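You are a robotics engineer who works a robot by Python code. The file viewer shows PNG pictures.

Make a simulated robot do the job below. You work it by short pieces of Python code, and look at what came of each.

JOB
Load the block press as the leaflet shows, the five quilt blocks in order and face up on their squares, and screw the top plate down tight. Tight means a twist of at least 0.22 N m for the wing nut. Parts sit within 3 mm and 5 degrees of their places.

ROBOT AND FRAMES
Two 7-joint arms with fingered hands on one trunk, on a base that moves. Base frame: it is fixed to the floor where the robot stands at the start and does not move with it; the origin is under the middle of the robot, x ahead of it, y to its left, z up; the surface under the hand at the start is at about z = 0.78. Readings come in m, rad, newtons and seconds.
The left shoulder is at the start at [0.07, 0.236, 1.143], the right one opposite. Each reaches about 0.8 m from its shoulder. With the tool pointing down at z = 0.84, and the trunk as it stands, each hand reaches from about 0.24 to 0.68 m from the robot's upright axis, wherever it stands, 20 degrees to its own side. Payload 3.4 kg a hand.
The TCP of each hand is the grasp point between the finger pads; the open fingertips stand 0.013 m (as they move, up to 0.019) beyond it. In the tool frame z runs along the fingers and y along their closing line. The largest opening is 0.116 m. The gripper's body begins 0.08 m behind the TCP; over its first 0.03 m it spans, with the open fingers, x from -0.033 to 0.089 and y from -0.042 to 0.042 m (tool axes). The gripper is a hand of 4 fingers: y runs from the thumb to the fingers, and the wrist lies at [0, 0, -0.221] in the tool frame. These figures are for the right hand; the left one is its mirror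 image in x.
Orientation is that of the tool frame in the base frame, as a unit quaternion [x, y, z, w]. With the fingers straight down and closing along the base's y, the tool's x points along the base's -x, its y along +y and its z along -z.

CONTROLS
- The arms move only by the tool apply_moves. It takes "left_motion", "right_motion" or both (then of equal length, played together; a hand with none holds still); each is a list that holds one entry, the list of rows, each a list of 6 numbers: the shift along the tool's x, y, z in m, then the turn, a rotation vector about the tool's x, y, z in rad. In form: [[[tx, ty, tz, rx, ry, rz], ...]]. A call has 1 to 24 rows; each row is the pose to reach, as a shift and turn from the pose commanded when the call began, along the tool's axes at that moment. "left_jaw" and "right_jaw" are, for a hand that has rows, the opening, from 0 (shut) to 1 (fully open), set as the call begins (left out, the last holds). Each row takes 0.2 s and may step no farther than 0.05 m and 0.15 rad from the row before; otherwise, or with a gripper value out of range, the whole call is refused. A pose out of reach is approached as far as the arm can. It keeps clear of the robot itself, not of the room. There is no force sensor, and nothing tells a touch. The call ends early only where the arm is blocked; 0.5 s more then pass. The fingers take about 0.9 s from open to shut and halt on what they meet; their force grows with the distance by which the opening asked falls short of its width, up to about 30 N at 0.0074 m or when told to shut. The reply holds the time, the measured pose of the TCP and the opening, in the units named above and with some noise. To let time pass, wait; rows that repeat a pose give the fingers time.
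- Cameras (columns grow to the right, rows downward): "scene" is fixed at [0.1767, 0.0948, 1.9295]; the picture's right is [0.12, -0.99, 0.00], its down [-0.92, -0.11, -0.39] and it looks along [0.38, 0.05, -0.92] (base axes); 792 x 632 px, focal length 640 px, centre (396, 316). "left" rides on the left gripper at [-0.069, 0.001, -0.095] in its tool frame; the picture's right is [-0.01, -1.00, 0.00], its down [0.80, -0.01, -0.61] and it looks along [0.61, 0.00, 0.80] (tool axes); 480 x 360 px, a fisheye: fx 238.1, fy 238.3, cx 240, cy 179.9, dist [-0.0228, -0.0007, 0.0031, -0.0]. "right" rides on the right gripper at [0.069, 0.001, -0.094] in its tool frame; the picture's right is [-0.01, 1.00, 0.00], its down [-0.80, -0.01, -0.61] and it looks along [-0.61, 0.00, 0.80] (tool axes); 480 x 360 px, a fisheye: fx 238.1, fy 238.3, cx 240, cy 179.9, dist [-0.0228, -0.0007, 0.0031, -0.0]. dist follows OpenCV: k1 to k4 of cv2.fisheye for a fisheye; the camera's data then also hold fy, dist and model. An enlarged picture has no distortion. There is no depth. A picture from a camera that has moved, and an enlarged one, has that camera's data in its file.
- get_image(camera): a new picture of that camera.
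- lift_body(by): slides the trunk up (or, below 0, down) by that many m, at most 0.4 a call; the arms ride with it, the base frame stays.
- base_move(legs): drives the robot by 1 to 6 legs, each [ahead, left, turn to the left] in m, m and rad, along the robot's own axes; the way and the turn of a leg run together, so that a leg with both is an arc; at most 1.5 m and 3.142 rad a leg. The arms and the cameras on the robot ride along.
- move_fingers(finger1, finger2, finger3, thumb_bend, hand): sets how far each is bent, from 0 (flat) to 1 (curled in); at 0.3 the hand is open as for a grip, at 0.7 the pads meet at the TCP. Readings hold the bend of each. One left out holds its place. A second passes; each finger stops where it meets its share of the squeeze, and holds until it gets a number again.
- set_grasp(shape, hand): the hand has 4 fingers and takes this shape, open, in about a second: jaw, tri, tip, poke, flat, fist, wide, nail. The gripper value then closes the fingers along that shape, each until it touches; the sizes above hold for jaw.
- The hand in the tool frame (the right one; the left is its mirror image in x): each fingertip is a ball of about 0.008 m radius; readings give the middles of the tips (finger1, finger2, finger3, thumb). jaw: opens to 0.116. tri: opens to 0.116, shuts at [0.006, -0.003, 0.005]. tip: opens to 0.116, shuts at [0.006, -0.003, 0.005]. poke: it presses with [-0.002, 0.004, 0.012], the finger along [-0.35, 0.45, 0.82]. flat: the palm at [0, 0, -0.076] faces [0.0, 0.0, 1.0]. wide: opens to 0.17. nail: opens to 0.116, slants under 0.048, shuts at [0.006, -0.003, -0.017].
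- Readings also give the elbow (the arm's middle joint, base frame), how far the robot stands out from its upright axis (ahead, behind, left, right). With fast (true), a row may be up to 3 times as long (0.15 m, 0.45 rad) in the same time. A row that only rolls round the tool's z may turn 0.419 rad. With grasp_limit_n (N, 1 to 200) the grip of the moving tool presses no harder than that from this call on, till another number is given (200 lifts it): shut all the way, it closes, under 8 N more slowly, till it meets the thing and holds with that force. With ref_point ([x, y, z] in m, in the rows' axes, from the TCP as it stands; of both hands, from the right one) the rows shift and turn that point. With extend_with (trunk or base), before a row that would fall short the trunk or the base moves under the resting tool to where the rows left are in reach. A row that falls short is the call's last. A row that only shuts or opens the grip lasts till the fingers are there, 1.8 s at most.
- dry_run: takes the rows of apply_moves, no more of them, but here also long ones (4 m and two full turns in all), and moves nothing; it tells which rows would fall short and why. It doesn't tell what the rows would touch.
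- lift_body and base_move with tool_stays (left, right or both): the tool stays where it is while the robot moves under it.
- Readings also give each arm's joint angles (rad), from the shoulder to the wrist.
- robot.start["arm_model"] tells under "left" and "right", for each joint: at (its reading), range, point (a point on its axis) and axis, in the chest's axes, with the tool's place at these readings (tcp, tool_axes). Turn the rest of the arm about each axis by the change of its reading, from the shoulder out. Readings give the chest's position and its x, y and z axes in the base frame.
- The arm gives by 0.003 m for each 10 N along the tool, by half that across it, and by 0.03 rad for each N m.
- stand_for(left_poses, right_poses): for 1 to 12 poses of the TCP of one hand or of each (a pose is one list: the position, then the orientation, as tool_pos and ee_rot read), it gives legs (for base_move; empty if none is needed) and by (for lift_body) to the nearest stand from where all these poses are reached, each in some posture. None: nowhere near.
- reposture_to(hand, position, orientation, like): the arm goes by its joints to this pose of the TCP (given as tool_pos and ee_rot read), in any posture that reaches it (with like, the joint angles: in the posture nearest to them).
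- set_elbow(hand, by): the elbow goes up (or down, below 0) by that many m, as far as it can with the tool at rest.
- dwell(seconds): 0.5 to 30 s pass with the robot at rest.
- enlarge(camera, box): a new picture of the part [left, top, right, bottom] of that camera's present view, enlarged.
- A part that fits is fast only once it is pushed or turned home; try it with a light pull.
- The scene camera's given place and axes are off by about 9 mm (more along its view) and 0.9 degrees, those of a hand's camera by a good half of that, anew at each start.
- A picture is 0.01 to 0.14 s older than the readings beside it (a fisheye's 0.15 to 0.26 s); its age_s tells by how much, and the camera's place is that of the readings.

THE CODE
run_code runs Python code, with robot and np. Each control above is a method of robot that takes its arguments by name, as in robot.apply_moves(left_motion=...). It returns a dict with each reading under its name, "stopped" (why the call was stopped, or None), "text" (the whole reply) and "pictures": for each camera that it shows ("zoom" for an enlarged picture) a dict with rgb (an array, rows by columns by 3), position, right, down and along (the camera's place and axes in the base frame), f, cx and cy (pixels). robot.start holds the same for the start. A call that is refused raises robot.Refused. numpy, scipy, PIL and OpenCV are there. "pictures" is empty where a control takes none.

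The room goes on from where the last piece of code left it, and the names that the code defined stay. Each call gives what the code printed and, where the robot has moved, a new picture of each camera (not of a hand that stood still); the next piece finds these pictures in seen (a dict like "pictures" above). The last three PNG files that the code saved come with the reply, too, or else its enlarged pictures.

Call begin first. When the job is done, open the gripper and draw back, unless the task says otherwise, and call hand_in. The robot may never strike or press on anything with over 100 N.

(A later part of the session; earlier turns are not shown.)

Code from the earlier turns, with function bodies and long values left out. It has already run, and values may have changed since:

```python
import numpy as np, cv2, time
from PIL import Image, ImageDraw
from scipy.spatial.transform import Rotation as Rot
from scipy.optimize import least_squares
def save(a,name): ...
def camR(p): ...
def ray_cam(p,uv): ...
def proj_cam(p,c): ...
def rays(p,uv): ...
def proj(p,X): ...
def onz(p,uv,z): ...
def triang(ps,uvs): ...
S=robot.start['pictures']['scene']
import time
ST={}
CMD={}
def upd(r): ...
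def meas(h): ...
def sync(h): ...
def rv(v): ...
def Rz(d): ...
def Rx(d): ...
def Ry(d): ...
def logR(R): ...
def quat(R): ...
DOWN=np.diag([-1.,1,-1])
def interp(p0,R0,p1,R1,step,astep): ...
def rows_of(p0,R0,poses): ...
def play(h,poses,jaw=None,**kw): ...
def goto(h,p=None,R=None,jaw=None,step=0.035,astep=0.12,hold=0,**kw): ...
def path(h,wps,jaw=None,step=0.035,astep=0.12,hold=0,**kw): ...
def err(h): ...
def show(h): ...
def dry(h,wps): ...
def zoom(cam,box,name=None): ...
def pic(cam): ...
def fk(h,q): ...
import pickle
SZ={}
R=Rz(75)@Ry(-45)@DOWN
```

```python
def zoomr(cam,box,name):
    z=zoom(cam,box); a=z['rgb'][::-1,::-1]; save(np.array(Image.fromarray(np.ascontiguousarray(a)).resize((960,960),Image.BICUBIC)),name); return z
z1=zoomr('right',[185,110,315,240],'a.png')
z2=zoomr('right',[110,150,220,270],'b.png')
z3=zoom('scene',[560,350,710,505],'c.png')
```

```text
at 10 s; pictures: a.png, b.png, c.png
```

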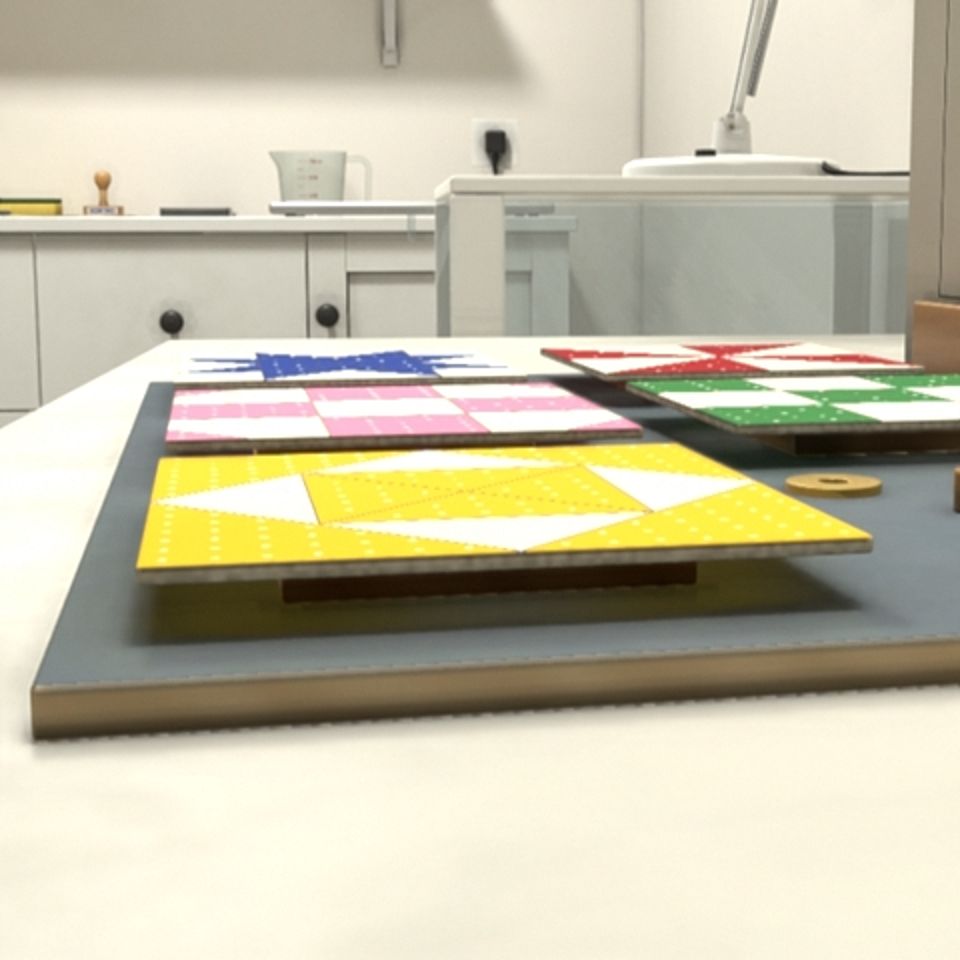

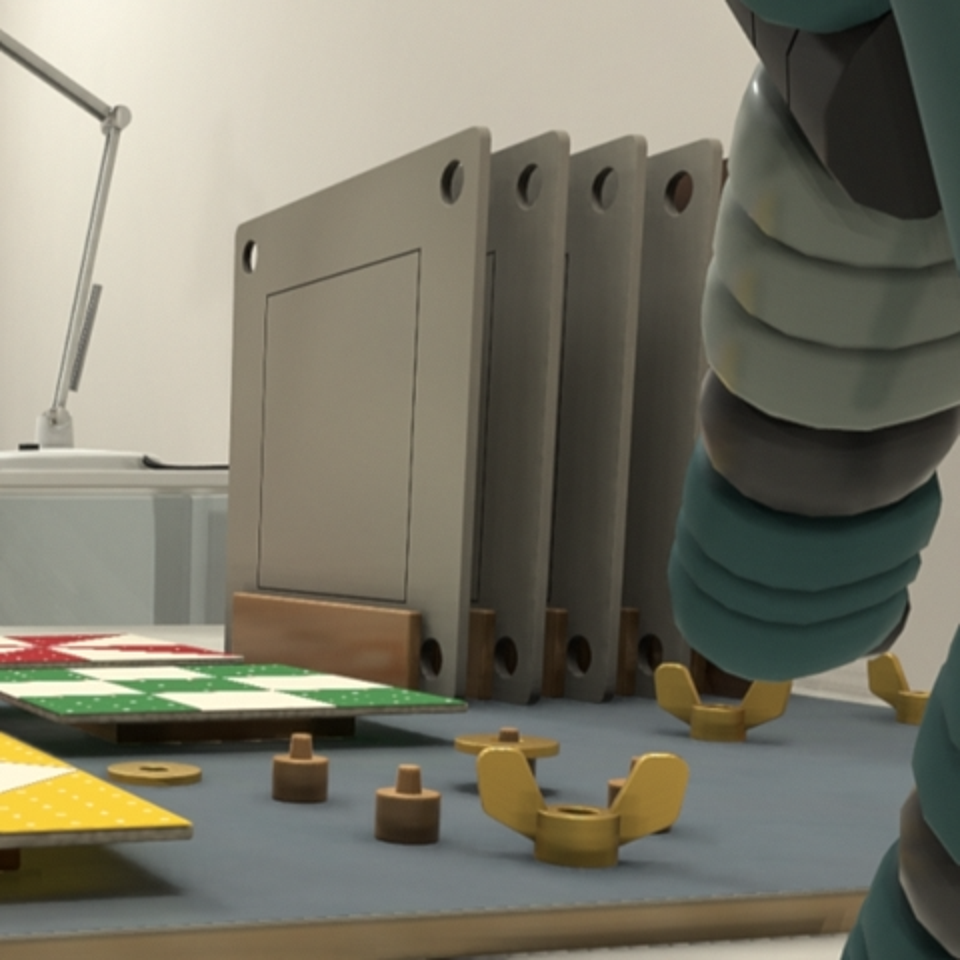

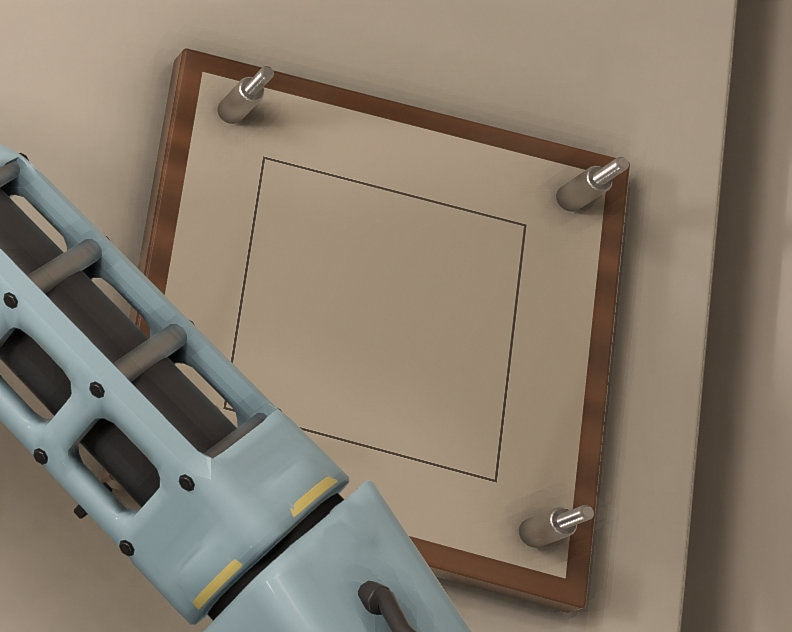

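```python
lib3=r'''
from scipy.ndimage import map_coordinates, gaussian_filter
def samp(img,uv):
    uv=np.asarray(uv,float); sh=uv.shape[:-1]; uv=uv.reshape(-1,2)
    if img.ndim==2: return map_coordinates(img.astype(float),[uv[:,1]-0.5,uv[:,0]-0.5],order=1,mode='nearest').reshape(sh)
    return np.stack([map_coordinates(img[...,c].astype(float),[uv[:,1]-0.5,uv[:,0]-0.5],order=1,mode='nearest') for c in range(img.shape[2])],-1).reshape(sh+(img.shape[2],))
def fitline(P):
    w=np.ones(len(P),bool)
    for _ in range(5):
        c=P[w].mean(0); u,s,vt=np.linalg.svd(P[w]-c); n=vt[1]; d=(P-c)@n
        w=np.abs(d)<max(0.3,2.5*1.48*np.median(np.abs(d)))
    return c,n,d[w].std()
def inter(l1,l2):
    return np.linalg.solve(np.array([l1[1],l2[1]]),[l1[1]@l1[0],l2[1]@l2[0]])
def quadfit(img,C,w=6,mode='edge',t0=0.06):
    # C four corner guesses (pixel coords, pixel centre at +0.5). mode edge: bright inside to dark outside; line: dark line
    g=img.astype(float).max(2) if mode=='edge' else img.astype(float).mean(2)
    C=np.array(C,float); cen=C.mean(0); Ls=[]
    for i in range(4):
        a,b=C[i],C[(i+1)%4]; t=(b-a)/np.linalg.norm(b-a); n=np.array([-t[1],t[0]])
        if n@((a+b)/2-cen)<0: n=-n
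        s=np.arange(-w,w+.01,0.25); P=[]
        for f in np.linspace(t0,1-t0,60):
            q=a+(b-a)*f
            pr=np.mean([samp(g,q+t*k+s[:,None]*n) for k in(-1,0,1)],0)
            if mode=='edge': d=-gaussian_filter(pr,2,order=1)
            else: d=gaussian_filter(pr,4,order=2)
            j=np.argmax(d[2:-2])+2
            den=d[j-1]-2*d[j]+d[j+1]; o=0.5*(d[j-1]-d[j+1])/den if den<0 else 0
            P.append(q+(s[j]+0.25*np.clip(o,-1,1))*n)
        Ls.append(fitline(np.array(P)))
    return np.array([inter(Ls[i-1],Ls[i]) for i in range(4)]),[round(l[2],2) for l in Ls]
def mark(img,pts,name=None,scale=1,col=(255,0,0),lines=None,r=3):
    im=Image.fromarray(np.ascontiguousarray(img)); 
    if scale!=1: im=im.resize((int(im.width*scale),int(im.height*scale)),Image.BICUBIC)
    d=ImageDraw.Draw(im)
    for x,y in np.atleast_2d(pts)*scale if len(pts) else []:
        x-=.5;y-=.5
        d.line([x-r,y,x+r,y],fill=col); d.line([x,y-r,x,y+r],fill=col)
    for l in (lines or []):
        d.line([tuple(q) for q in np.array(l)*scale-.5],fill=(0,255,255))
    a=np.array(im)
    if name: save(a,name)
    return a
'''
open('lib3.py','w').write(lib3); exec(lib3)
# guesses from the wide zoom [105,225,350,405]
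zz=zoom('scene',[105,225,350,405])
G=dict(red=[(166,62),(343,88),(290,253),(107,224)],green=[(391,99),(570,125),(527,293),(341,264)],blue=[(91,265),(277,294),(219,475),(25,444)],pink=[(329,301),(516,331),(467,514),(274,482)],yellow=[(569,340),(759,371),(718,555),(521,523)])
SZ={}
for n,c in dict(red=(175,266),green=(246,278),blue=(153,331),pink=(228,343),yellow=(303,356)).items():
    SZ[n]=zoom('scene',[c[0]-66,c[1]-52.67,c[0]+66,c[1]+52.67])
BC={}
ims=[]
for n in G:
    X=onz(zz,G[n],0.797); c=proj(SZ[n],X)
    c,res=quadfit(SZ[n]['rgb'],c,w=6); c,res=quadfit(SZ[n]['rgb'],c,w=3)
    BC[n]=c; X=onz(SZ[n],c,0.797)
    print(n,res,X.mean(0),np.linalg.norm(X-np.roll(X,1,0),axis=1))
    ims.append(mark(SZ[n]['rgb'],c,col=(0,255,0))[80:560,130:660])
save(np.vstack([np.hstack(ims[:3]),np.hstack(ims[3:]+[ims[0]*0])]),'a.png')
```

```text
red [np.float64(0.2), np.float64(0.74), np.float64(0.72), np.float64(0.09)] [0.7007 0.6002 0.797 ] [0.116  0.1146 0.1141 0.1164]
green [np.float64(0.33), np.float64(1.13), np.float64(1.45), np.float64(0.24)] [0.6926 0.4544 0.797 ] [0.1149 0.1154 0.1154 0.1154]
blue [np.float64(0.08), np.float64(0.03), np.float64(1.03), np.float64(0.05)] [0.5597 0.6076 0.797 ] [0.1138 0.115  0.1152 0.1151]
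pink [np.float64(0.14), np.float64(0.18), np.float64(0.12), np.float64(0.16)] [0.5537 0.4607 0.797 ] [0.1148 0.115  0.1148 0.1149]
yellow [np.float64(0.07), np.float64(0.1), np.float64(0.08), np.float64(0.04)] [0.5463 0.3143 0.797 ] [0.1148 0.115  0.1148 0.1148]
at 10 s; pictures: a.png
```

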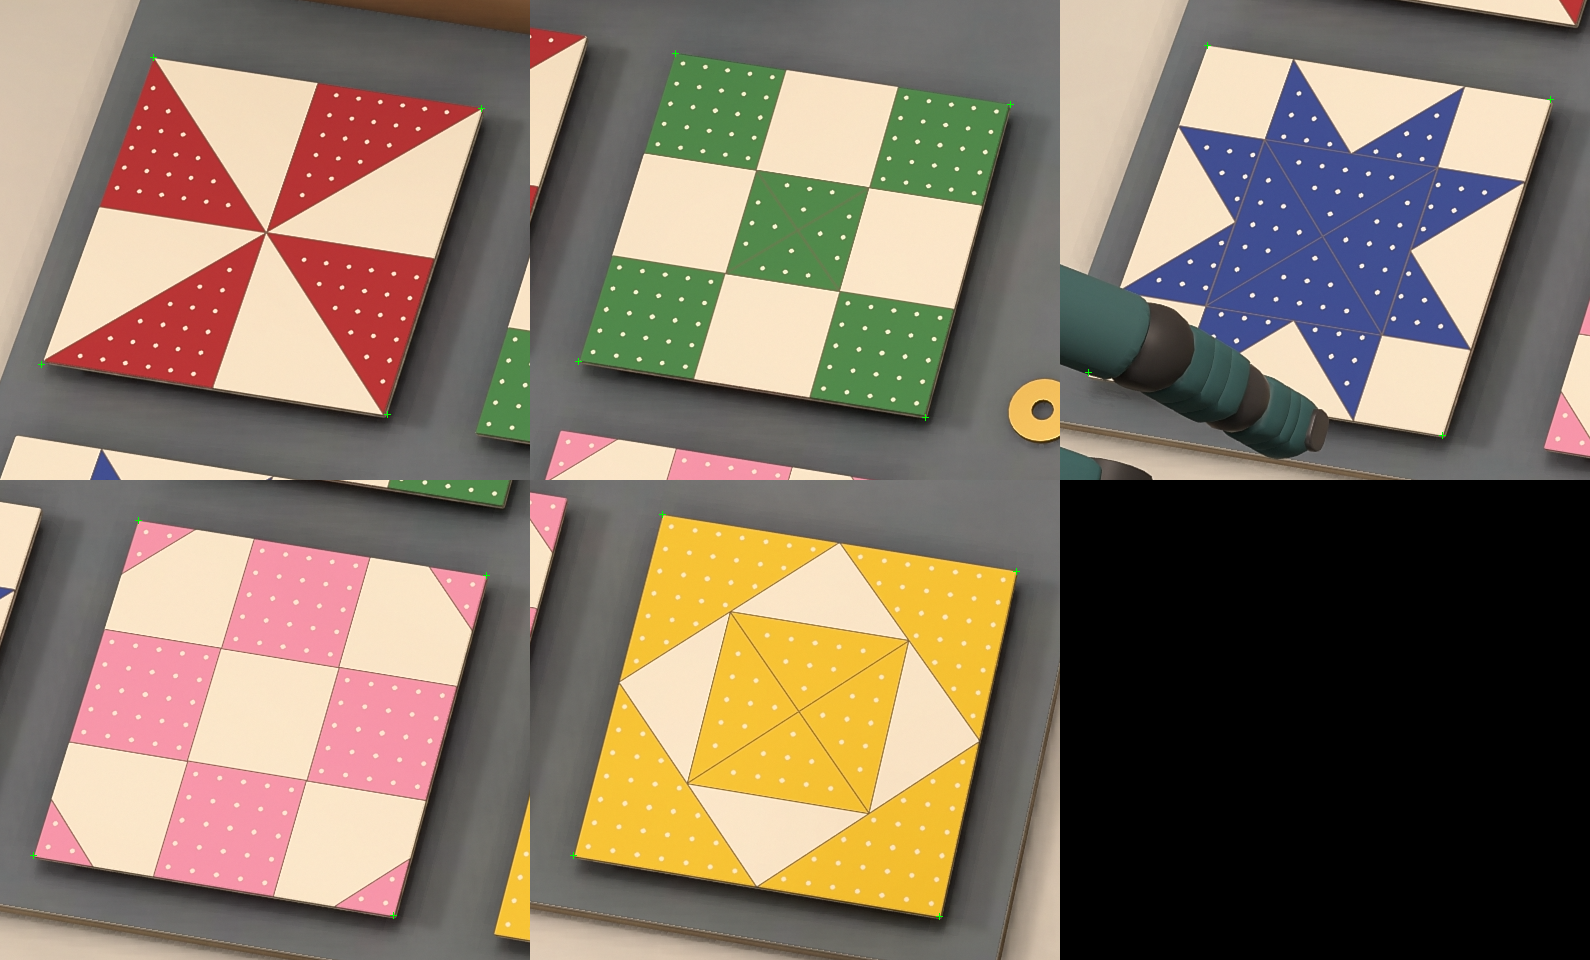

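```python
goto('right',(0.50,0.10,0.96),Rz(75)@Ry(-45)@DOWN); show('right')
def tips(h): return np.array(ST[h+'_fingertips'])
for b in (0.0,0.05,0.1,0.2):
    r=upd(robot.move_fingers(finger1=b,finger2=b,finger3=b,thumb_bend=b,hand='right')); print(b,ST['right_bend'],ST['right_finger_gap'],tips('right').ravel())
r=upd(robot.set_grasp(shape='wide',hand='right')); print(ST['right_bend'],ST['right_finger_gap'],tips('right').ravel())
zoom('scene',[340,280,520,440],'a.png')
r=upd(robot.move_fingers(finger1=0,finger2=0,finger3=0,thumb_bend=0,hand='right'))
z=zoom('scene',[340,280,520,440],'b.png')
```

```text
right pos [0.4972 0.0966 0.9608] errmm [-2.8 -3.4  0.8] errdeg [ 0.23 -0.01 -0.12] gap 0.116 q [ 1.2   1.02 -1.19  1.89 -1.33  0.99  0.98] elbow [0.2287, -0.2578, 1.0875]
0.0 [0.0, 0.0, 0.0, 0.0] 0.1688 [ 0.0189  0.0917 -0.0103 -0.0189  0.0919 -0.0107 -0.0198 -0.0921 -0.0113  0.0189 -0.092  -0.0108]
0.05 [0.04, 0.04, 0.05, 0.07] 0.1614 [ 0.018   0.0871 -0.0076 -0.0194  0.0874 -0.0075 -0.0189 -0.0871 -0.0081  0.019  -0.0881 -0.0084]
0.1 [0.09, 0.09, 0.09, 0.11] 0.154 [ 0.0191  0.0848 -0.0055 -0.0195  0.0851 -0.0051 -0.0188 -0.0856 -0.005   0.0192 -0.0843 -0.0051]
0.2 [0.2, 0.19, 0.2, 0.22] 0.1355 [ 0.0191  0.0749  0.0009 -0.0193  0.0756  0.0011 -0.0196 -0.0753  0.0009  0.0188 -0.0757  0.0007]
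[0.0, 0.0, 0.0, 0.0] 0.1701 [ 0.0183  0.0938 -0.0123 -0.0193  0.0943 -0.0128 -0.0187 -0.094  -0.0132  0.0188 -0.0937 -0.0138]
at 17 s; pictures: scene, right, a.png, b.png
```

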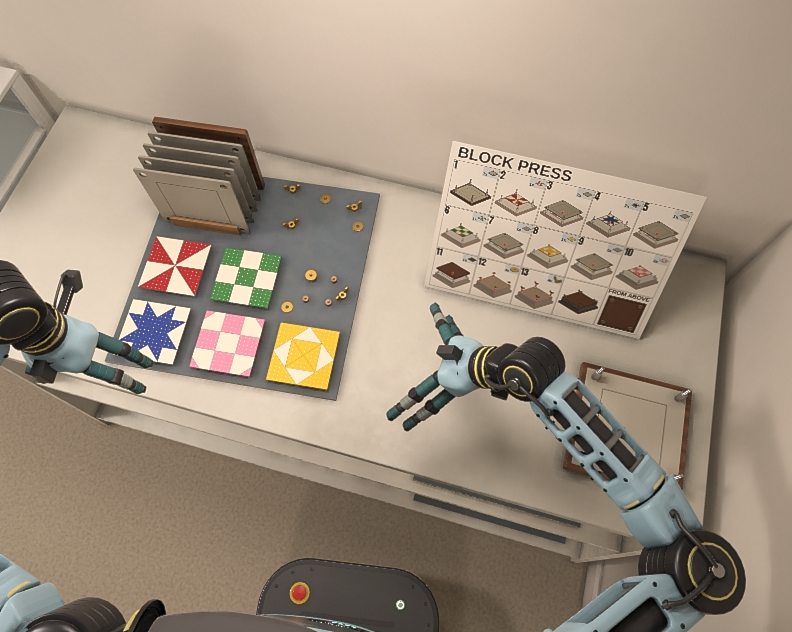

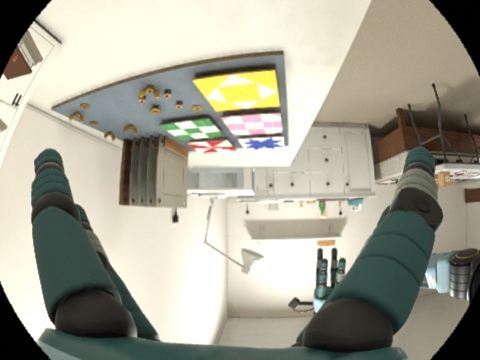

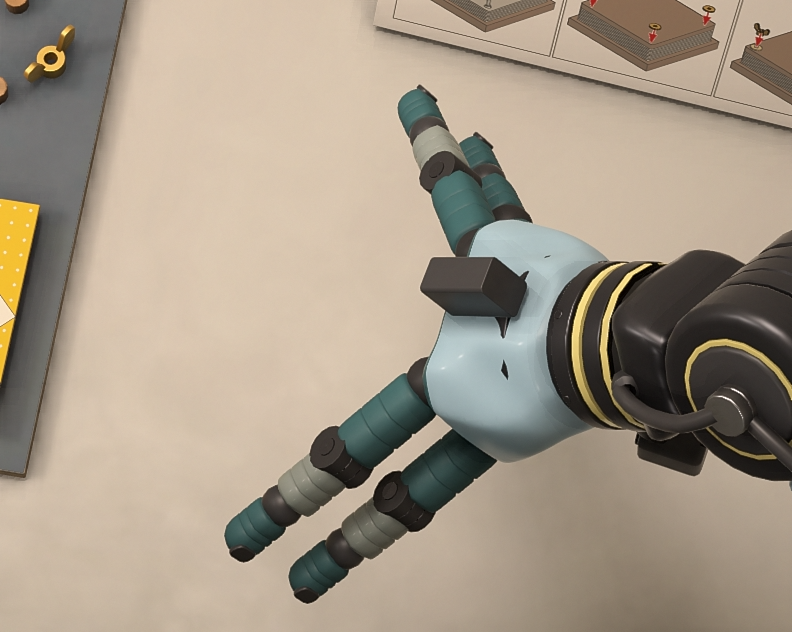

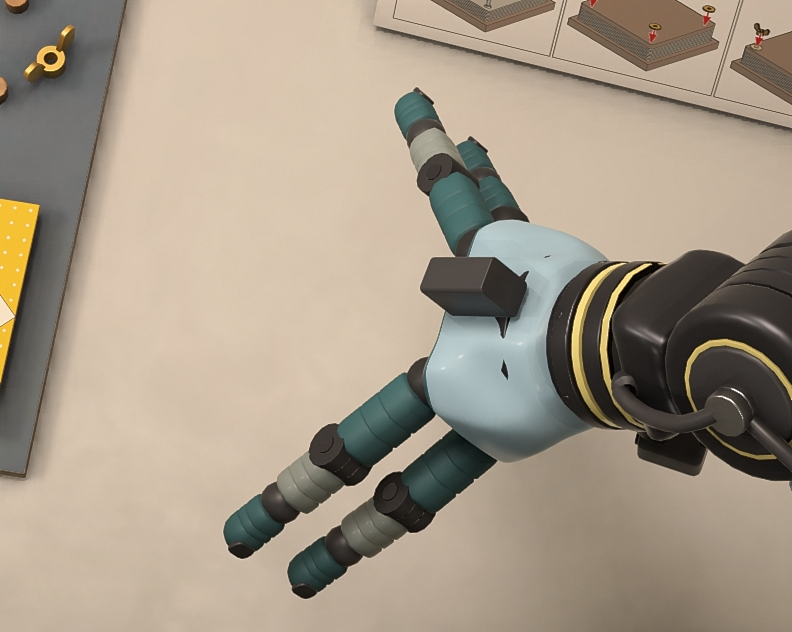

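```python
upd(robot.set_grasp(shape='jaw',hand='right'))
goto('right',(0.45,0.05,1.0),Rz(20)@DOWN)
r=upd(robot.base_move(legs=[[0.04,0.25,0.0]])); sync('left'); sync('right'); print(ST['robot x, y, heading'])
for n,c in dict(blue=(153,331)).items():
    SZ[n]=zoom('scene',[c[0]-66,c[1]-52.67,c[0]+66,c[1]+52.67])
MOUNT={}
for h in('left','right'):
    p=robot.start['pictures'][h]; Rt=Rot.from_quat(robot.start[h+'_ee_rot']).as_matrix()
    MOUNT[h]=(Rt.T@(p['position']-np.array(robot.start[h+'_tool_pos'])),Rt.T@camR(p))
    print(MOUNT[h])
    p=pic(h); pt,Rt=meas(h); print(Rt.T@(p['position']-pt),Rt.T@camR(p))
def lookpose(h,X,R,d,uv=(240,150)):
    t,Rm=MOUNT[h]; ray=ray_cam(robot.start['pictures'][h],uv)[0]
    c=np.array(X)-d*(R@Rm@ray)
    return c-R@t
Y=np.array([0.546,0.314,0.797]); PK=np.array([0.554,0.461,0.797])
VP=[]
for X,yaw,tilt,roll,d,uv in [(Y,0,0,0,.22,(240,60)),(Y,40,15,0,.2,(240,120)),(Y,80,0,10,.2,(240,80)),(Y,110,-10,0,.24,(240,90)),(PK,70,10,-20,.2,(240,100)),(PK,30,-15,0,.26,(240,90)),(PK,0,20,20,.19,(240,110)),(Y,-30,10,-15,.2,(240,90)),(Y,0,-20,0,.3,(240,80))]:
    R=Rz(yaw)@Ry(tilt)@Rx(roll)@DOWN; p=lookpose('right',X,R,d,uv); VP.append((p,R)); print(p)
for p,R in VP: print(dry('right',[(p,R)])[:150])
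```

```text
[0.0404, 0.4519, -0.002]
(array([-0.0695,  0.0003, -0.0923]), array([[-0.0097,  0.7944,  0.6073],
       [-1.    , -0.0089, -0.0043],
       [ 0.002 , -0.6074,  0.7944]]))
[-0.0697  0.0002 -0.0937] [[-0.0104  0.7942  0.6076]
 [-0.9999 -0.0072 -0.0077]
 [-0.0018 -0.6076  0.7942]]
(array([ 0.0692,  0.0001, -0.0943]), array([[-0.0093, -0.7944, -0.6074],
       [ 1.    , -0.0081, -0.0047],
       [-0.0012, -0.6074,  0.7944]]))
[ 0.0699 -0.0011 -0.0931] [[-0.0091 -0.7945 -0.6072]
 [ 1.     -0.0079 -0.0048]
 [-0.001  -0.6073  0.7945]]
[0.583  0.3139 0.9203]
[0.557  0.3237 0.8861]
[0.5671 0.3339 0.8958]
[0.5525 0.2955 0.9324]
[0.5307 0.4934 0.8843]
[0.5179 0.4404 0.9474]
[0.5832 0.4327 0.8701]
[0.5859 0.3205 0.8878]
[0.4786 0.3142 0.9828]
every row is in reach
right fingertips at the last pose, as now bent (base frame): [[0.563, 0.379, 0.916], [0.601, 0.379, 0.916], [0.601, 0.247, 0.916
every row is in reach
right fingertips at the last pose, as now bent (base frame): [[0.499, 0.361, 0.886], [0.527, 0.384, 0.877], [0.612, 0.283, 0.877
every row is in reach
right fingertips at the last pose, as now bent (base frame): [[0.498, 0.325, 0.902], [0.505, 0.363, 0.903], [0.633, 0.34, 0.881]
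every row is in reach
right fingertips at the last pose, as now bent (base frame): [[0.496, 0.255, 0.924], [0.483, 0.29, 0.931], [0.607, 0.335, 0.932]
every row is in reach
right fingertips at the last pose, as now bent (base frame): [[0.465, 0.491, 0.861], [0.478, 0.526, 0.855], [0.597, 0.491, 0.9],
every row is in reach
right fingertips at the last pose, as now bent (base frame): [[0.469, 0.488, 0.938], [0.501, 0.506, 0.948], [0.567, 0.392, 0.949
every row is in reach
right fingertips at the last pose, as now bent (base frame): [[0.57, 0.495, 0.894], [0.606, 0.495, 0.881], [0.591, 0.371, 0.839]
every row is in reach
right fingertips at the last pose, as now bent (base frame): [[0.597, 0.385, 0.87], [0.629, 0.366, 0.863], [0.571, 0.253, 0.898]
every row is in reach
right fingertips at the last pose, as now bent (base frame): [[0.461, 0.379, 0.972], [0.497, 0.379, 0.985], [0.497, 0.247, 0.986
at 23 s; pictures: scene, right, left, 062_zoom.png
```

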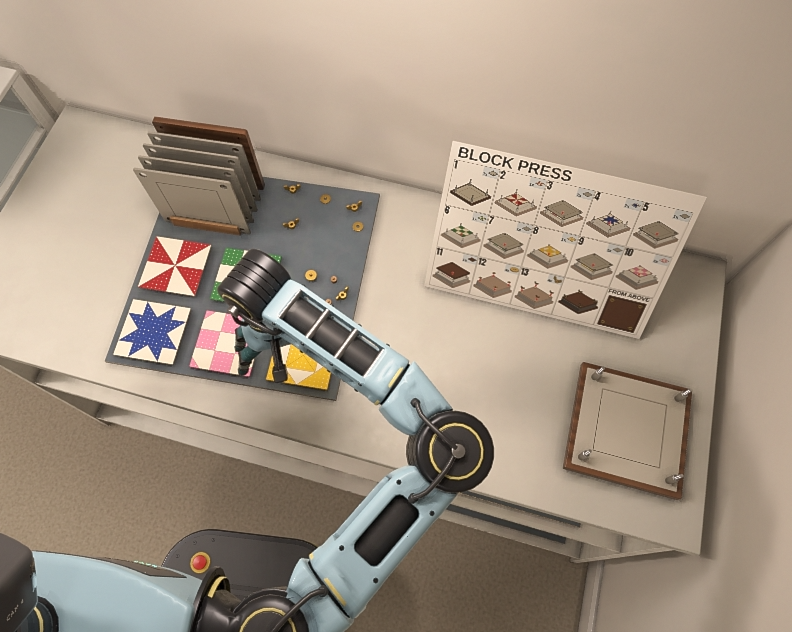

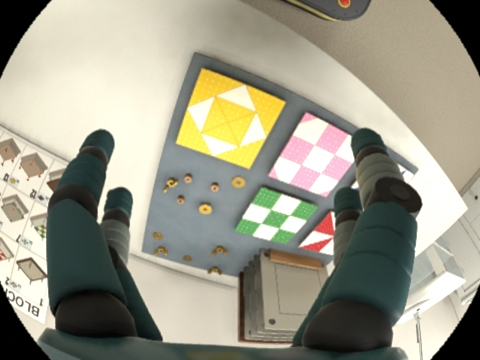

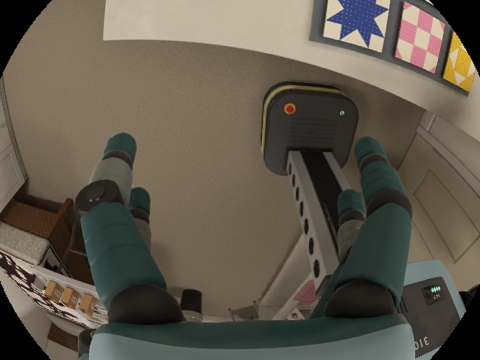

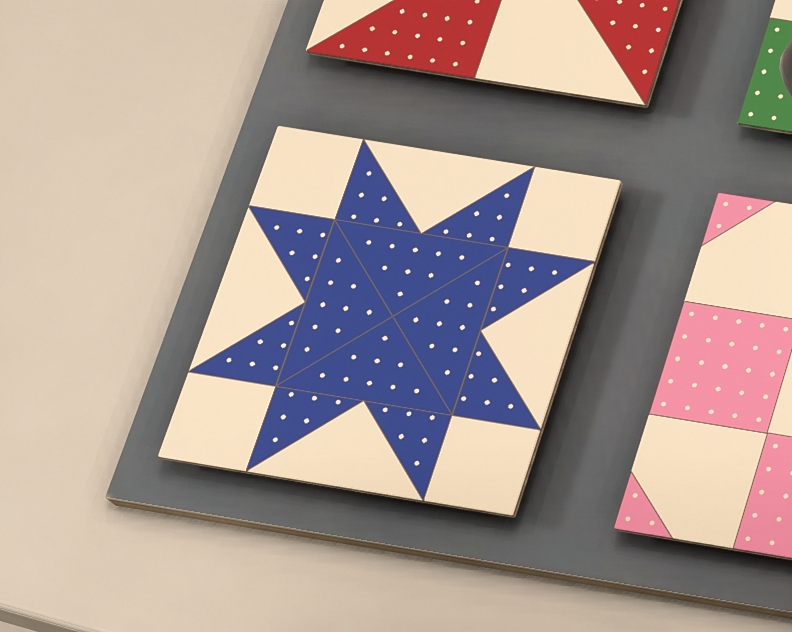

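```python
PRESS0=zoom('scene',[540,360,716,500.4])
PZ0=[zoom('scene',[c[0]-66,c[1]-52.67,c[0]+66,c[1]+52.67]) for c in[(632,428),(600,390),(670,400),(590,450),(665,470)]]
RACK0=zoom('scene',[115,110,280,241.7])
HW0=[zoom('scene',[259,160,391,265.3]),zoom('scene',[250,240,382,345.3])]
def boxfor(P,X,m=6):
    uv=proj(P,X); a=uv.min(0)-m; b=uv.max(0)+m; c=(a+b)/2; s=max(b-a)/2
    return [max(0,c[0]-s),max(0,c[1]-s),min(480,c[0]+s),min(360,c[1]+s)]
BX={n:onz(SZ[n],BC[n],0.797) for n in BC}
VIEWS=[]
def view(h,names):
    upd(robot.dwell(seconds=0.5))
    P=pic(h); v=dict(h=h,P=P,tool=meas(h),q=ST[h+'_joint angles'],base=ST['robot x, y, heading'],Z={},cmd=CMD[h])
    for n in names:
        uv=proj(P,BX[n])
        if uv[:,0].min()>60 and uv[:,0].max()<420 and uv[:,1].min()>0 and uv[:,1].max()<320:
            v['Z'][n]=zoom(h,boxfor(P,BX[n]))
    VIEWS.append(v); return v
t=time.time()
for p,R in VP:
    goto('right',p,R); show('right'); v=view('right',['yellow','pink','green']); print(list(v['Z']))
print(time.time()-t)
ims=[v['P']['rgb'] for v in VIEWS]
save(np.vstack([np.hstack(ims[i:i+3]) for i in(0,3,6)]),'a.png')
```

```text
right pos [0.58   0.3131 0.9194] errmm [-3.  -0.8 -0.9] errdeg [ 0.11  0.23 -0.  ] gap 0.1159 q [ 1.49  0.54 -1.46  1.4  -1.65  1.63  2.43] elbow [0.3589, 0.1003, 1.1253]
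['yellow', 'green']
right pos [0.5556 0.323  0.8845] errmm [-1.4 -0.7 -1.6] errdeg [-0.1   0.14  0.01] gap 0.1159 q [ 1.47  0.35 -1.55  1.2  -1.62  1.78  1.73] elbow [0.3774, 0.1496, 1.119]
['yellow', 'pink']
right pos [0.565  0.3334 0.8968] errmm [-2.1 -0.5  1. ] errdeg [ 0.18  0.17 -0.2 ] gap 0.1159 q [ 1.44  0.43 -1.46  1.24 -1.55  1.68  0.99] elbow [0.3685, 0.128, 1.1129]
['yellow', 'pink', 'green']
right pos [0.5509 0.2938 0.9305] errmm [-1.6 -1.7 -1.9] errdeg [ 0.03 -0.36  0.  ] gap 0.1159 q [ 1.44  0.72 -1.36  1.56 -1.52  1.6   0.48] elbow [0.3331, 0.0577, 1.12]
['yellow', 'pink', 'green']
right pos [0.5295 0.4929 0.8852] errmm [-1.2 -0.5  0.9] errdeg [0.02 0.16 0.06] gap 0.1159 q [ 1.47 -0.05 -1.62  1.31 -1.98  1.72  1.68] elbow [0.384, 0.2597, 1.113]
['pink', 'green']
right pos [0.5174 0.4398 0.948 ] errmm [-0.5 -0.6  0.6] errdeg [0.12 0.05 0.05] gap 0.1159 q [ 1.41  0.43 -1.32  1.8  -1.87  1.59  2.36] elbow [0.3685, 0.1275, 1.1023]
['pink', 'green']
right pos [0.583  0.4306 0.8712] errmm [-0.2 -2.1  1.1] errdeg [-0.09  0.09  0.17] gap 0.1159 q [ 1.31  0.09 -1.22  0.69 -1.51  1.67  2.2 ] elbow [0.3779, 0.2192, 1.0772]
['pink', 'green']
right pos [0.5854 0.3195 0.8877] errmm [-0.5 -1.  -0.1] errdeg [ 0.08 -0.07 -0.41] gap 0.1159 q [ 1.43  0.19 -1.42  0.84 -1.7   1.88  2.72] elbow [0.3813, 0.1896, 1.1034]
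['yellow']
right pos [0.4769 0.314  0.9833] errmm [-1.7 -0.2  0.5] errdeg [ 0.21 -0.04  0.15] gap 0.1159 q [ 1.46  0.86 -1.28  2.22 -1.84  1.69  2.87] elbow [0.3092, 0.0265, 1.1285]
['yellow', 'pink', 'green']
68.36198377609253
at 45 s; pictures: scene, right, a.png
```

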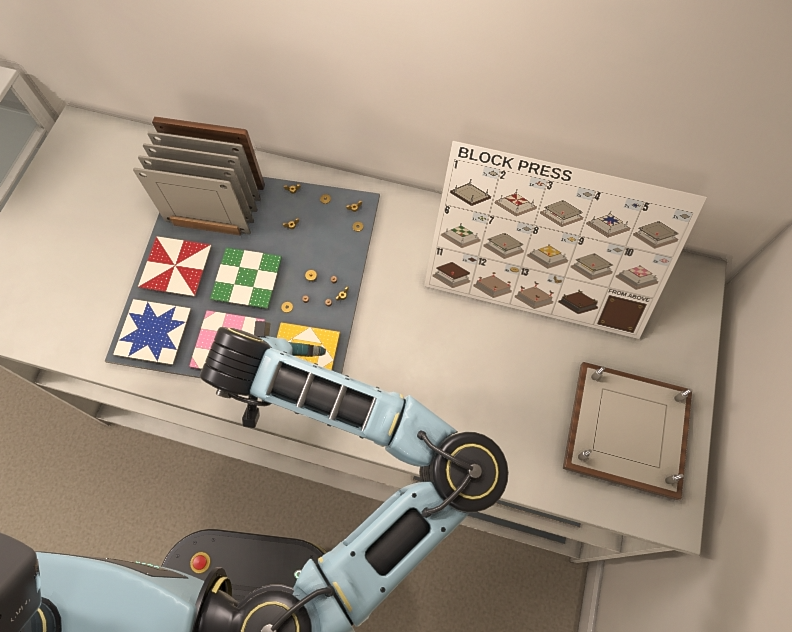

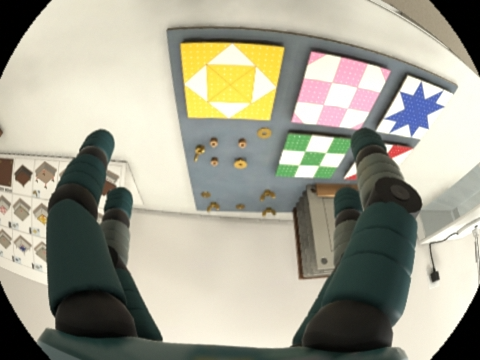

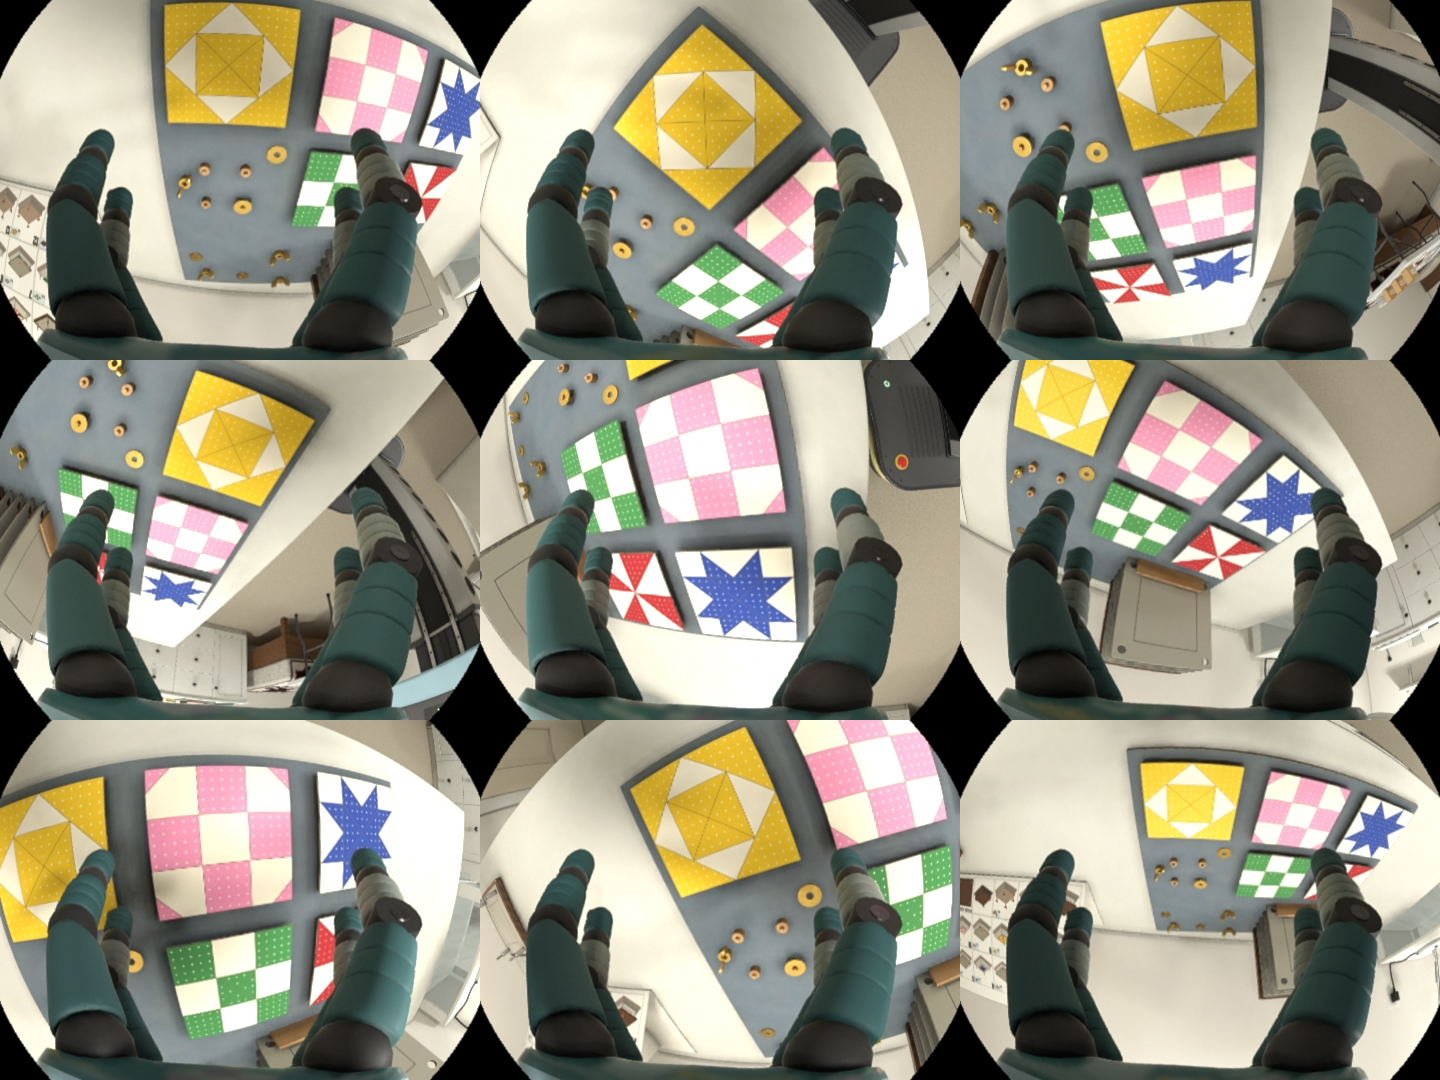

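```python
lib4=r'''
SB=0.1149
CORN=np.array([[1,1,0],[1,-1,0],[-1,-1,0],[-1,1,0]])*0.5
TN=288
def grid(half,n):
    s=(np.arange(n)+0.5)/n*2*half-half
    b,a=np.meshgrid(-s,-s)   # row -> -x, col -> -y
    return np.stack([a,b,np.zeros_like(a)],-1)
def ortho(p,c,R,half,n,img=None):
    X=grid(half,n).reshape(-1,3)@R.T+c
    uv=proj(p,X).reshape(n,n,2); img=p['rgb'] if img is None else img
    o=cv2.remap(np.ascontiguousarray(img),(uv[...,0]-.5).astype(np.float32),(uv[...,1]-.5).astype(np.float32),cv2.INTER_LINEAR)
    ok=(uv[...,0]>1)&(uv[...,1]>1)&(uv[...,0]<img.shape[1]-1)&(uv[...,1]<img.shape[0]-1)
    return o,ok
def white(o): return o.astype(np.float32).min(2)
def fingermask(o):
    o=o.astype(int); r,g,b=o[...,0],o[...,1],o[...,2]
    m=((g>r+8)&(b>r+5)&(abs(g-b)<22)&(g<150))|((o.max(2)<150)&(o.max(2)-o.min(2)<25))
    m=cv2.morphologyEx(m.astype(np.uint8),cv2.MORPH_OPEN,np.ones((7,7),np.uint8))
    return cv2.dilate(m,np.ones((13,13),np.uint8))>0
def match_block(p,name,c,R,marg=32,sym=False):
    # returns block-local points and pixel positions
    res=SB/TN; n=TN+2*marg; half=res*n/2
    o,ok=ortho(p,c,R,half,n); T=white(TEX[name]); I=white(o)
    e=12
    cc=cv2.matchTemplate(I,T[e:-e,e:-e],cv2.TM_CCOEFF_NORMED); _,mx,_,loc=cv2.minMaxLoc(cc)
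    W=np.array([[1,0,loc[0]-e],[0,1,loc[1]-e],[0,0,1]],np.float32)
    good=(ok&~fingermask(o)).astype(np.uint8)
    e=5; Ts=T[e:-e,e:-e].copy(); W=(W@np.array([[1,0,e],[0,1,e],[0,0,1]])).astype(np.float32)
    def hp(A,M,s):
        w=cv2.GaussianBlur(M.astype(np.float32),(0,0),s)
        return cv2.GaussianBlur(A*M,(0,0),s)/np.maximum(w,1e-3)
    for sg,mode in((3,cv2.MOTION_HOMOGRAPHY),(1.2,cv2.MOTION_HOMOGRAPHY)):
        sc,W=cv2.findTransformECC(cv2.GaussianBlur(T,(0,0),sg)[e:-e,e:-e].copy(),cv2.GaussianBlur(I,(0,0),sg),W,mode,(3,60,1e-6),good,1)
    g=np.linspace(20,TN-20,4); A=np.array([(a,b) for a in g for b in g])  # continuous tex coords (col,row)
    B=np.c_[A-0.5-e,np.ones(len(A))]@W.T.astype(float); B=B[:,:2]/B[:,2:]+0.5
    keep=good[np.clip(B[:,1].astype(int),0,n-1),np.clip(B[:,0].astype(int),0,n-1)]>0
    Lc=np.c_[SB/2-A[:,1]*res,SB/2-A[:,0]*res,np.zeros(len(A))]
    Xo=np.c_[half-B[:,1]*res,half-B[:,0]*res,np.zeros(len(A))]@R.T+c
    return Lc[keep],proj(p,Xo)[keep],sc
'''
open('lib4.py','w').write(lib4); exec(lib4)
BP={};TEX={}
for n in SZ:
    c,res=quadfit(SZ[n]['rgb'],BC[n],w=3); X=onz(SZ[n],c,0.797)
    if n in('yellow','pink'):
        d=(X[0]-X[3])+(X[1]-X[2]); e=(X[0]-X[1])+(X[3]-X[2]); yaw=np.degrees(np.arctan2(d[1],d[0])+np.arctan2(-e[0],e[1]))/2; cen=X.mean(0)
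    else:
        d=X[0]-X[3]; e=X[0]-X[1]; yaw=np.degrees(np.arctan2(d[1],d[0])+np.arctan2(-e[0],e[1]))/2; cen=X[0]-Rz(yaw)@CORN[0]*SB
    T=ortho(SZ[n],cen,Rz(yaw),SB/2,TN)[0]
    # use the fourfold symmetry to centre
    a=white(T); sh=cv2.phaseCorrelate(a,a[::-1,::-1].copy())[0]
    print(n,cen,yaw,sh)
    cen=cen+Rz(yaw)@np.array([sh[1],sh[0],0])/2*SB/TN
    T=ortho(SZ[n],cen,Rz(yaw),SB/2,TN)[0]; a=white(T); print('   ',cv2.phaseCorrelate(a,a[::-1,::-1].copy())[0])
    BP[n]=(cen,yaw); TEX[n]=T
save(np.hstack([TEX[n] for n in TEX]),'a.png')
OBS=[]
for i,v in enumerate(VIEWS):
    for n,z in v['Z'].items():
        try:
            Lc,uv,sc=match_block(z,n,BP[n][0],Rz(BP[n][1])); print(i,n,len(Lc),round(sc,3))
            if sc>0.9 and len(Lc)>=12: OBS.append((i,n,z,Lc,uv))
        except Exception as e: print(i,n,'fail')
```

```text
red [0.7008 0.6004 0.797 ] -2.8586373944525216 (0.5871008165263447, 1.8716373578167236)
    (-0.029235052870973277, 0.060107258858977275)
green [0.6926 0.4546 0.797 ] -2.757825527298226 (1.0939442543011921, 2.302307765373996)
    (0.02152739485160282, 0.16161352120010974)
blue [0.5593 0.6076 0.797 ] -2.801252253020714 (0.7847377797895945, 1.0685004501054607)
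    (-0.09512764586347089, -0.007304169917802028)
pink [0.5537 0.4607 0.797 ] -2.7746788020101576 (0.1822237211379445, 0.43167272144449953)
    (0.07682415308133272, 0.04115030429997546)
yellow [0.5463 0.3143 0.797 ] -2.7581737969076294 (0.26785080878951817, 0.5800415714494989)
    (0.009829955313051641, 0.03084866499810346)
0 yellow 15 0.988
0 green 8 0.982
1 yellow 16 0.975
1 pink 9 0.759
2 yellow 16 0.975
2 pink 16 0.935
2 green 8 0.988
3 yellow 16 0.981
3 pink 16 0.976
3 green 9 0.998
4 pink 16 0.953
4 green 13 0.999
5 pink 16 0.824
5 green 16 0.998
6 pink 16 0.768
6 green 16 0.982
7 yellow 16 0.994
8 yellow 16 0.997
8 pink 16 0.977
8 green 16 0.999
at 45 s; pictures: a.png
```

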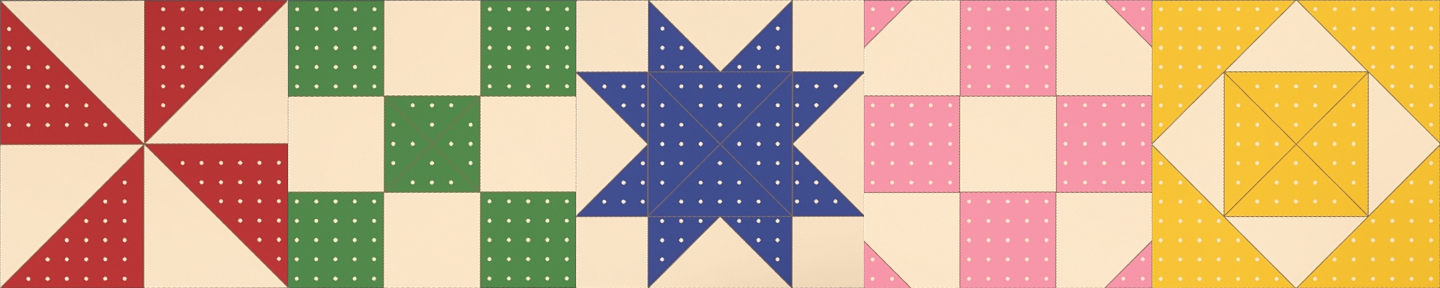

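```python
def white(o):
    o=o.astype(np.float32); return 255*(o.min(2)+3)/(o.max(2)+3)
def mkobs(idx):
    O=[]
    for i in idx:
        v=VIEWS[i]
        for n,z in v['Z'].items():
            try:
                Lc,uv,sc=match_block(z,n,BP[n][0],Rz(BP[n][1]))
                print(i,n,len(Lc),round(sc,3),end=' | ')
                if sc>0.9 and len(Lc)>=12: O.append((i,n,z,Lc,uv))
            except Exception as e: print(i,n,'fail',end=' | ')
    print(); return O
OBS=mkobs(range(len(VIEWS)))
BP0=dict(BP)
NAMES=list(BP)
g=np.linspace(-.45,.45,3)*SB; LG=np.array([(a,b,0) for a in g for b in g])
SOBS=[(n,SZ[n],LG,proj(SZ[n],LG@Rz(BP0[n][1]).T+BP0[n][0])) for n in NAMES]
def corr(z,P,x):
    Rc=camR(P); D=Rc@rv(x[3:6])@Rc.T; q=dict(z)
    q['position']=z['position']+Rc@x[:3]
    for k in('right','down','along'): q[k]=D@z[k]
    return q
def bundle(OBS,usetool=False,sp=0.0005,sr=0.002):
    vi=sorted({o[0] for o in OBS}); 
    def unpack(x):
        return dict(scene=x[:6],right=x[6:12],left=x[12:18]),x[18:33].reshape(5,3),x[33],x[34],x[35:].reshape(-1,6)
    def f(x,parts=False):
        C,B,z,s,N=unpack(x); r=[]
        def W(n,L):
            b=B[NAMES.index(n)]; return (L*(1+s))@Rz(BP0[n][1]+b[2]).T+BP0[n][0]+[b[0],b[1],z]
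        for n,p,L,uv in SOBS: r.append(((proj(corr(p,S,C['scene']),W(n,L))-uv)/0.5).ravel())
        for i,n,p,L,uv in OBS:
            v=VIEWS[i]; q=corr(p,v['P'],C[v['h']]+N[vi.index(i)])
            if usetool: q['position']=q['position']+(v['tool'][0]+camR(v['P'])@MOUNT[v['h']][1].T@MT[v['h']]-v['P']['position'])
            r.append(((proj(q,W(n,L))-uv)/0.7).ravel())
        if parts: return r
        r+= [C['scene']/np.array([.006,.006,.009,.012,.012,.012])]+[C[h]/np.array([.004,.004,.005,.008,.008,.008]) for h in('right','left')]
        r.append((N/np.array([sp]*3+[sr]*3)).ravel())
        return np.concatenate(r)
    x0=np.zeros(35+6*len(vi)); s=least_squares(f,x0,x_scale=0.001,loss='soft_l1',f_scale=2)
    C,B,z,sc,N=unpack(s.x); cov=np.sqrt(np.diag(np.linalg.inv(s.jac.T@s.jac)))
    print('cost',s.cost,'z',0.797+z,'size',SB*(1+sc)); 
    for k,o in zip(C,(0,6,12)): print(k,C[k]*1000,'+-',(cov[o:o+6]*1000).round(2))
    print('B',B); print('N',(N*1000).round(2)); print([round(float(np.std(a)),2) for a in f(s.x,True)])
    return C,B,z,sc,N
MT={'right':np.array([0.0695,0.0005,-0.094]),'left':np.array([-0.0695,0.0005,-0.094])}
for v in VIEWS: print((MOUNT['right'][1]@camR(v['P']).T@(v['P']['position']-v['tool'][0]))*1000, logR(v['tool'][1].T@camR(v['P'])@MOUNT['right'][1].T)*1000)
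res=bundle(OBS)
res2=bundle(OBS,True)
```

```text
0 yellow 15 0.999 | 0 green 8 0.986 | 1 yellow 16 0.998 | 1 pink 10 0.971 | 2 yellow 16 0.998 | 2 pink 16 0.935 | 2 green 8 0.989 | 3 yellow 16 0.999 | 3 pink 16 0.978 | 3 green 9 0.995 | 4 pink 16 0.955 | 4 green 13 0.996 | 5 pink 16 0.902 | 5 green 16 0.993 | 6 pink 16 0.985 | 6 green 16 0.975 | 7 yellow 16 0.999 | 8 yellow 16 0.997 | 8 pink 16 0.992 | 8 green 16 0.996 | 
[ 68.9396  -1.8272 -96.1263] [ 3.0962 -1.5044  0.3192]
[ 71.1008  -1.0719 -95.6949] [1.102  0.8027 0.586 ]
[ 70.421   -1.0331 -93.6308] [-0.9346  2.8548 -1.3026]
[ 69.8533   1.2655 -95.5427] [2.5913 1.2967 0.3005]
[ 70.2414   0.0286 -92.7351] [0.8207 0.7663 0.4003]
[ 69.2532  -0.9256 -93.8652] [ 1.0471 -0.3473 -2.3545]
[ 69.0105  -0.1443 -92.9511] [ 0.3703  1.4113 -0.994 ]
[ 68.3644   0.1853 -93.573 ] [1.9874 2.7547 0.2825]
[ 68.9396  -1.3897 -93.1821] [2.3289 0.9536 1.2758]
cost 32.12839875742635 z 0.7999216264448717 size 0.11366607980245917
scene [ 2.182   1.5065 10.31    1.0477  4.9123 12.5555] +- [1.66 1.54 3.06 1.19 1.4  1.88]
right [ 3.9791 -1.564   4.8108  3.2784  3.022  -5.8396] +- [0.33 0.5  0.73 0.96 1.5  1.75]
left [ 0.  0. -0. -0.  0.  0.] +- [4. 4. 5. 8. 8. 8.]
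B [[ 0.005  -0.0139 -0.7654]
 [ 0.0031 -0.0122 -0.7685]
 [ 0.0066 -0.0121 -0.7639]
 [ 0.0047 -0.0105 -0.7769]
 [ 0.0027 -0.0088 -0.7602]]
N [[ 0.34 -0.62  1.5   0.84  0.81  0.57]
 [-0.06  0.21  0.76 -0.97  0.17 -0.24]
 [ 0.19 -0.86 -0.12 -0.61  1.2  -0.15]
 [-0.3   0.01  0.08 -0.63  1.02 -1.13]
 [-0.13  0.2  -0.39  1.37  0.66 -0.01]
 [ 0.43 -0.   -0.37  0.92 -1.23  0.92]
 [ 0.2   0.19 -0.26  0.09 -0.66  0.76]
 [-0.61  0.23 -0.31 -0.54 -1.8  -0.47]
 [-0.05  0.35 -0.09 -0.19 -0.09 -0.61]]
[0.09, 0.09, 0.08, 0.18, 0.14, 0.27, 0.19, 0.14, 0.59, 0.13, 0.22, 0.35, 0.06, 0.24, 0.17, 0.36, 0.25, 0.16, 0.22, 0.18, 0.17]
cost 32.55347933375935 z 0.7993199798200948 size 0.11325022011367873
scene [-0.1097  2.0639 14.9398  0.8419  5.1078 12.9646] +- [1.66 1.54 3.17 1.19 1.4  1.88]
right [ 3.9082 -2.0572  6.095   3.2217  2.6078 -5.5631] +- [0.34 0.52 0.72 0.98 1.51 1.75]
left [-0. -0. -0.  0. -0.  0.] +- [4. 4. 5. 8. 8. 8.]
B [[ 0.0041 -0.0135 -0.7931]
 [ 0.0022 -0.0113 -0.7963]
 [ 0.0062 -0.0117 -0.7918]
 [ 0.0042 -0.0096 -0.8053]
 [ 0.0023 -0.0073 -0.7868]]
N [[-0.11  0.2  -0.09 -0.05 -0.48 -0.27]
 [-0.08  0.51 -1.01 -0.83 -0.22 -0.31]
 [-0.47 -0.96  0.31 -0.59  0.45 -0.66]
 [ 0.28  1.   -0.29 -2.13  1.81 -0.58]
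 [ 0.16 -0.2   0.11  2.    1.4   0.39]
 [ 0.2  -0.06 -0.12  1.23 -1.46  0.81]
 [ 0.26 -0.37  0.81  0.6  -0.49  1.04]
 [ 0.02  0.1  -0.18 -0.29 -0.21  0.22]
 [-0.23 -0.19  0.44  0.25 -0.51 -0.95]]
[0.08, 0.07, 0.07, 0.14, 0.11, 0.22, 0.23, 0.16, 0.6, 0.17, 0.23, 0.32, 0.06, 0.23, 0.14, 0.38, 0.22, 0.15, 0.25, 0.15, 0.13]
at 45 s; pictures: none, as the robot has not moved
```

```python
CAL={k:(res[0][k]*0.6+res2[0][k]*0.4) for k in res[0]}
CAL['scene']=res[0]['scene'].copy()
def fixs(z): return corr(z,S,CAL['scene'])
class Snap:
    def __init__(s,h,dwell=0.5):
        if dwell: upd(robot.dwell(seconds=dwell))
        s.h=h; s.P=pic(h); s.tool=meas(h); s.q=ST[h+'_joint angles']; s.base=ST['robot x, y, heading']; s.tips=tips(h)
        Rt=camR(s.P)@MOUNT[h][1].T
        s.Rt=Rt@rv(0.35*logR(Rt.T@s.tool[1]))
        s.pt=0.5*(s.tool[0]+s.P['position']-s.Rt@MT[h])
        s.F=s.fix(s.P)
    def fix(s,z):
        h=s.h; Rc=s.Rt@MOUNT[h][1]; x=CAL[h]; D=Rc@rv(x[3:6])@camR(s.P).T; q=dict(z)
        q['position']=s.pt+s.Rt@MT[h]+Rc@x[:3]
        for k in('right','down','along'): q[k]=D@z[k]
        return q
    def zoom(s,box,name=None): return s.fix(zoom(s.h,box,name))
    def at(s,X,half=40,name=None):
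        u,v=proj(s.F,X)[0]; u=np.clip(u,half,480-half); v=np.clip(v,half,360-half)
        return s.zoom([u-half,v-half,u+half,v+half],name)
def szoom(X,half=66,name=None):
    u,v=proj(fixs(S),X)[0]; hv=half*632/792; u=np.clip(u,half,792-half); v=np.clip(v,hv,632-hv)
    return fixs(zoom('scene',[u-half,v-hv,u+half,v+hv],name))
def big(z,name,s=2,pts=(),lines=None,flip=False):
    a=mark(z['rgb'],np.array(pts),None,scale=s,lines=lines,r=5)
    save(a[::-1,::-1] if flip else a,name)
R=Rz(25)@Ry(-40)@DOWN
p=lookpose('right',(0.80,0.58,0.87),R,0.36,(240,150)); print(p)
goto('right',p,R); show('right')
sn=Snap('right'); zr=sn.at((0.80,0.58,0.88),85); big(zr,'a.png')
rs=szoom((0.84,0.58,0.89),75,'b.png')
```

```text
[0.5955 0.4859 0.9641]
right pos [0.5946 0.4838 0.9635] errmm [-0.9 -2.1 -0.6] errdeg [-0.05  0.11  0.06] gap 0.1159 q [ 1.4   0.4  -1.42  1.78 -2.28  1.26  2.55] elbow [0.368, 0.1372, 1.1054]
at 47 s; pictures: scene, right, a.png, b.png
```

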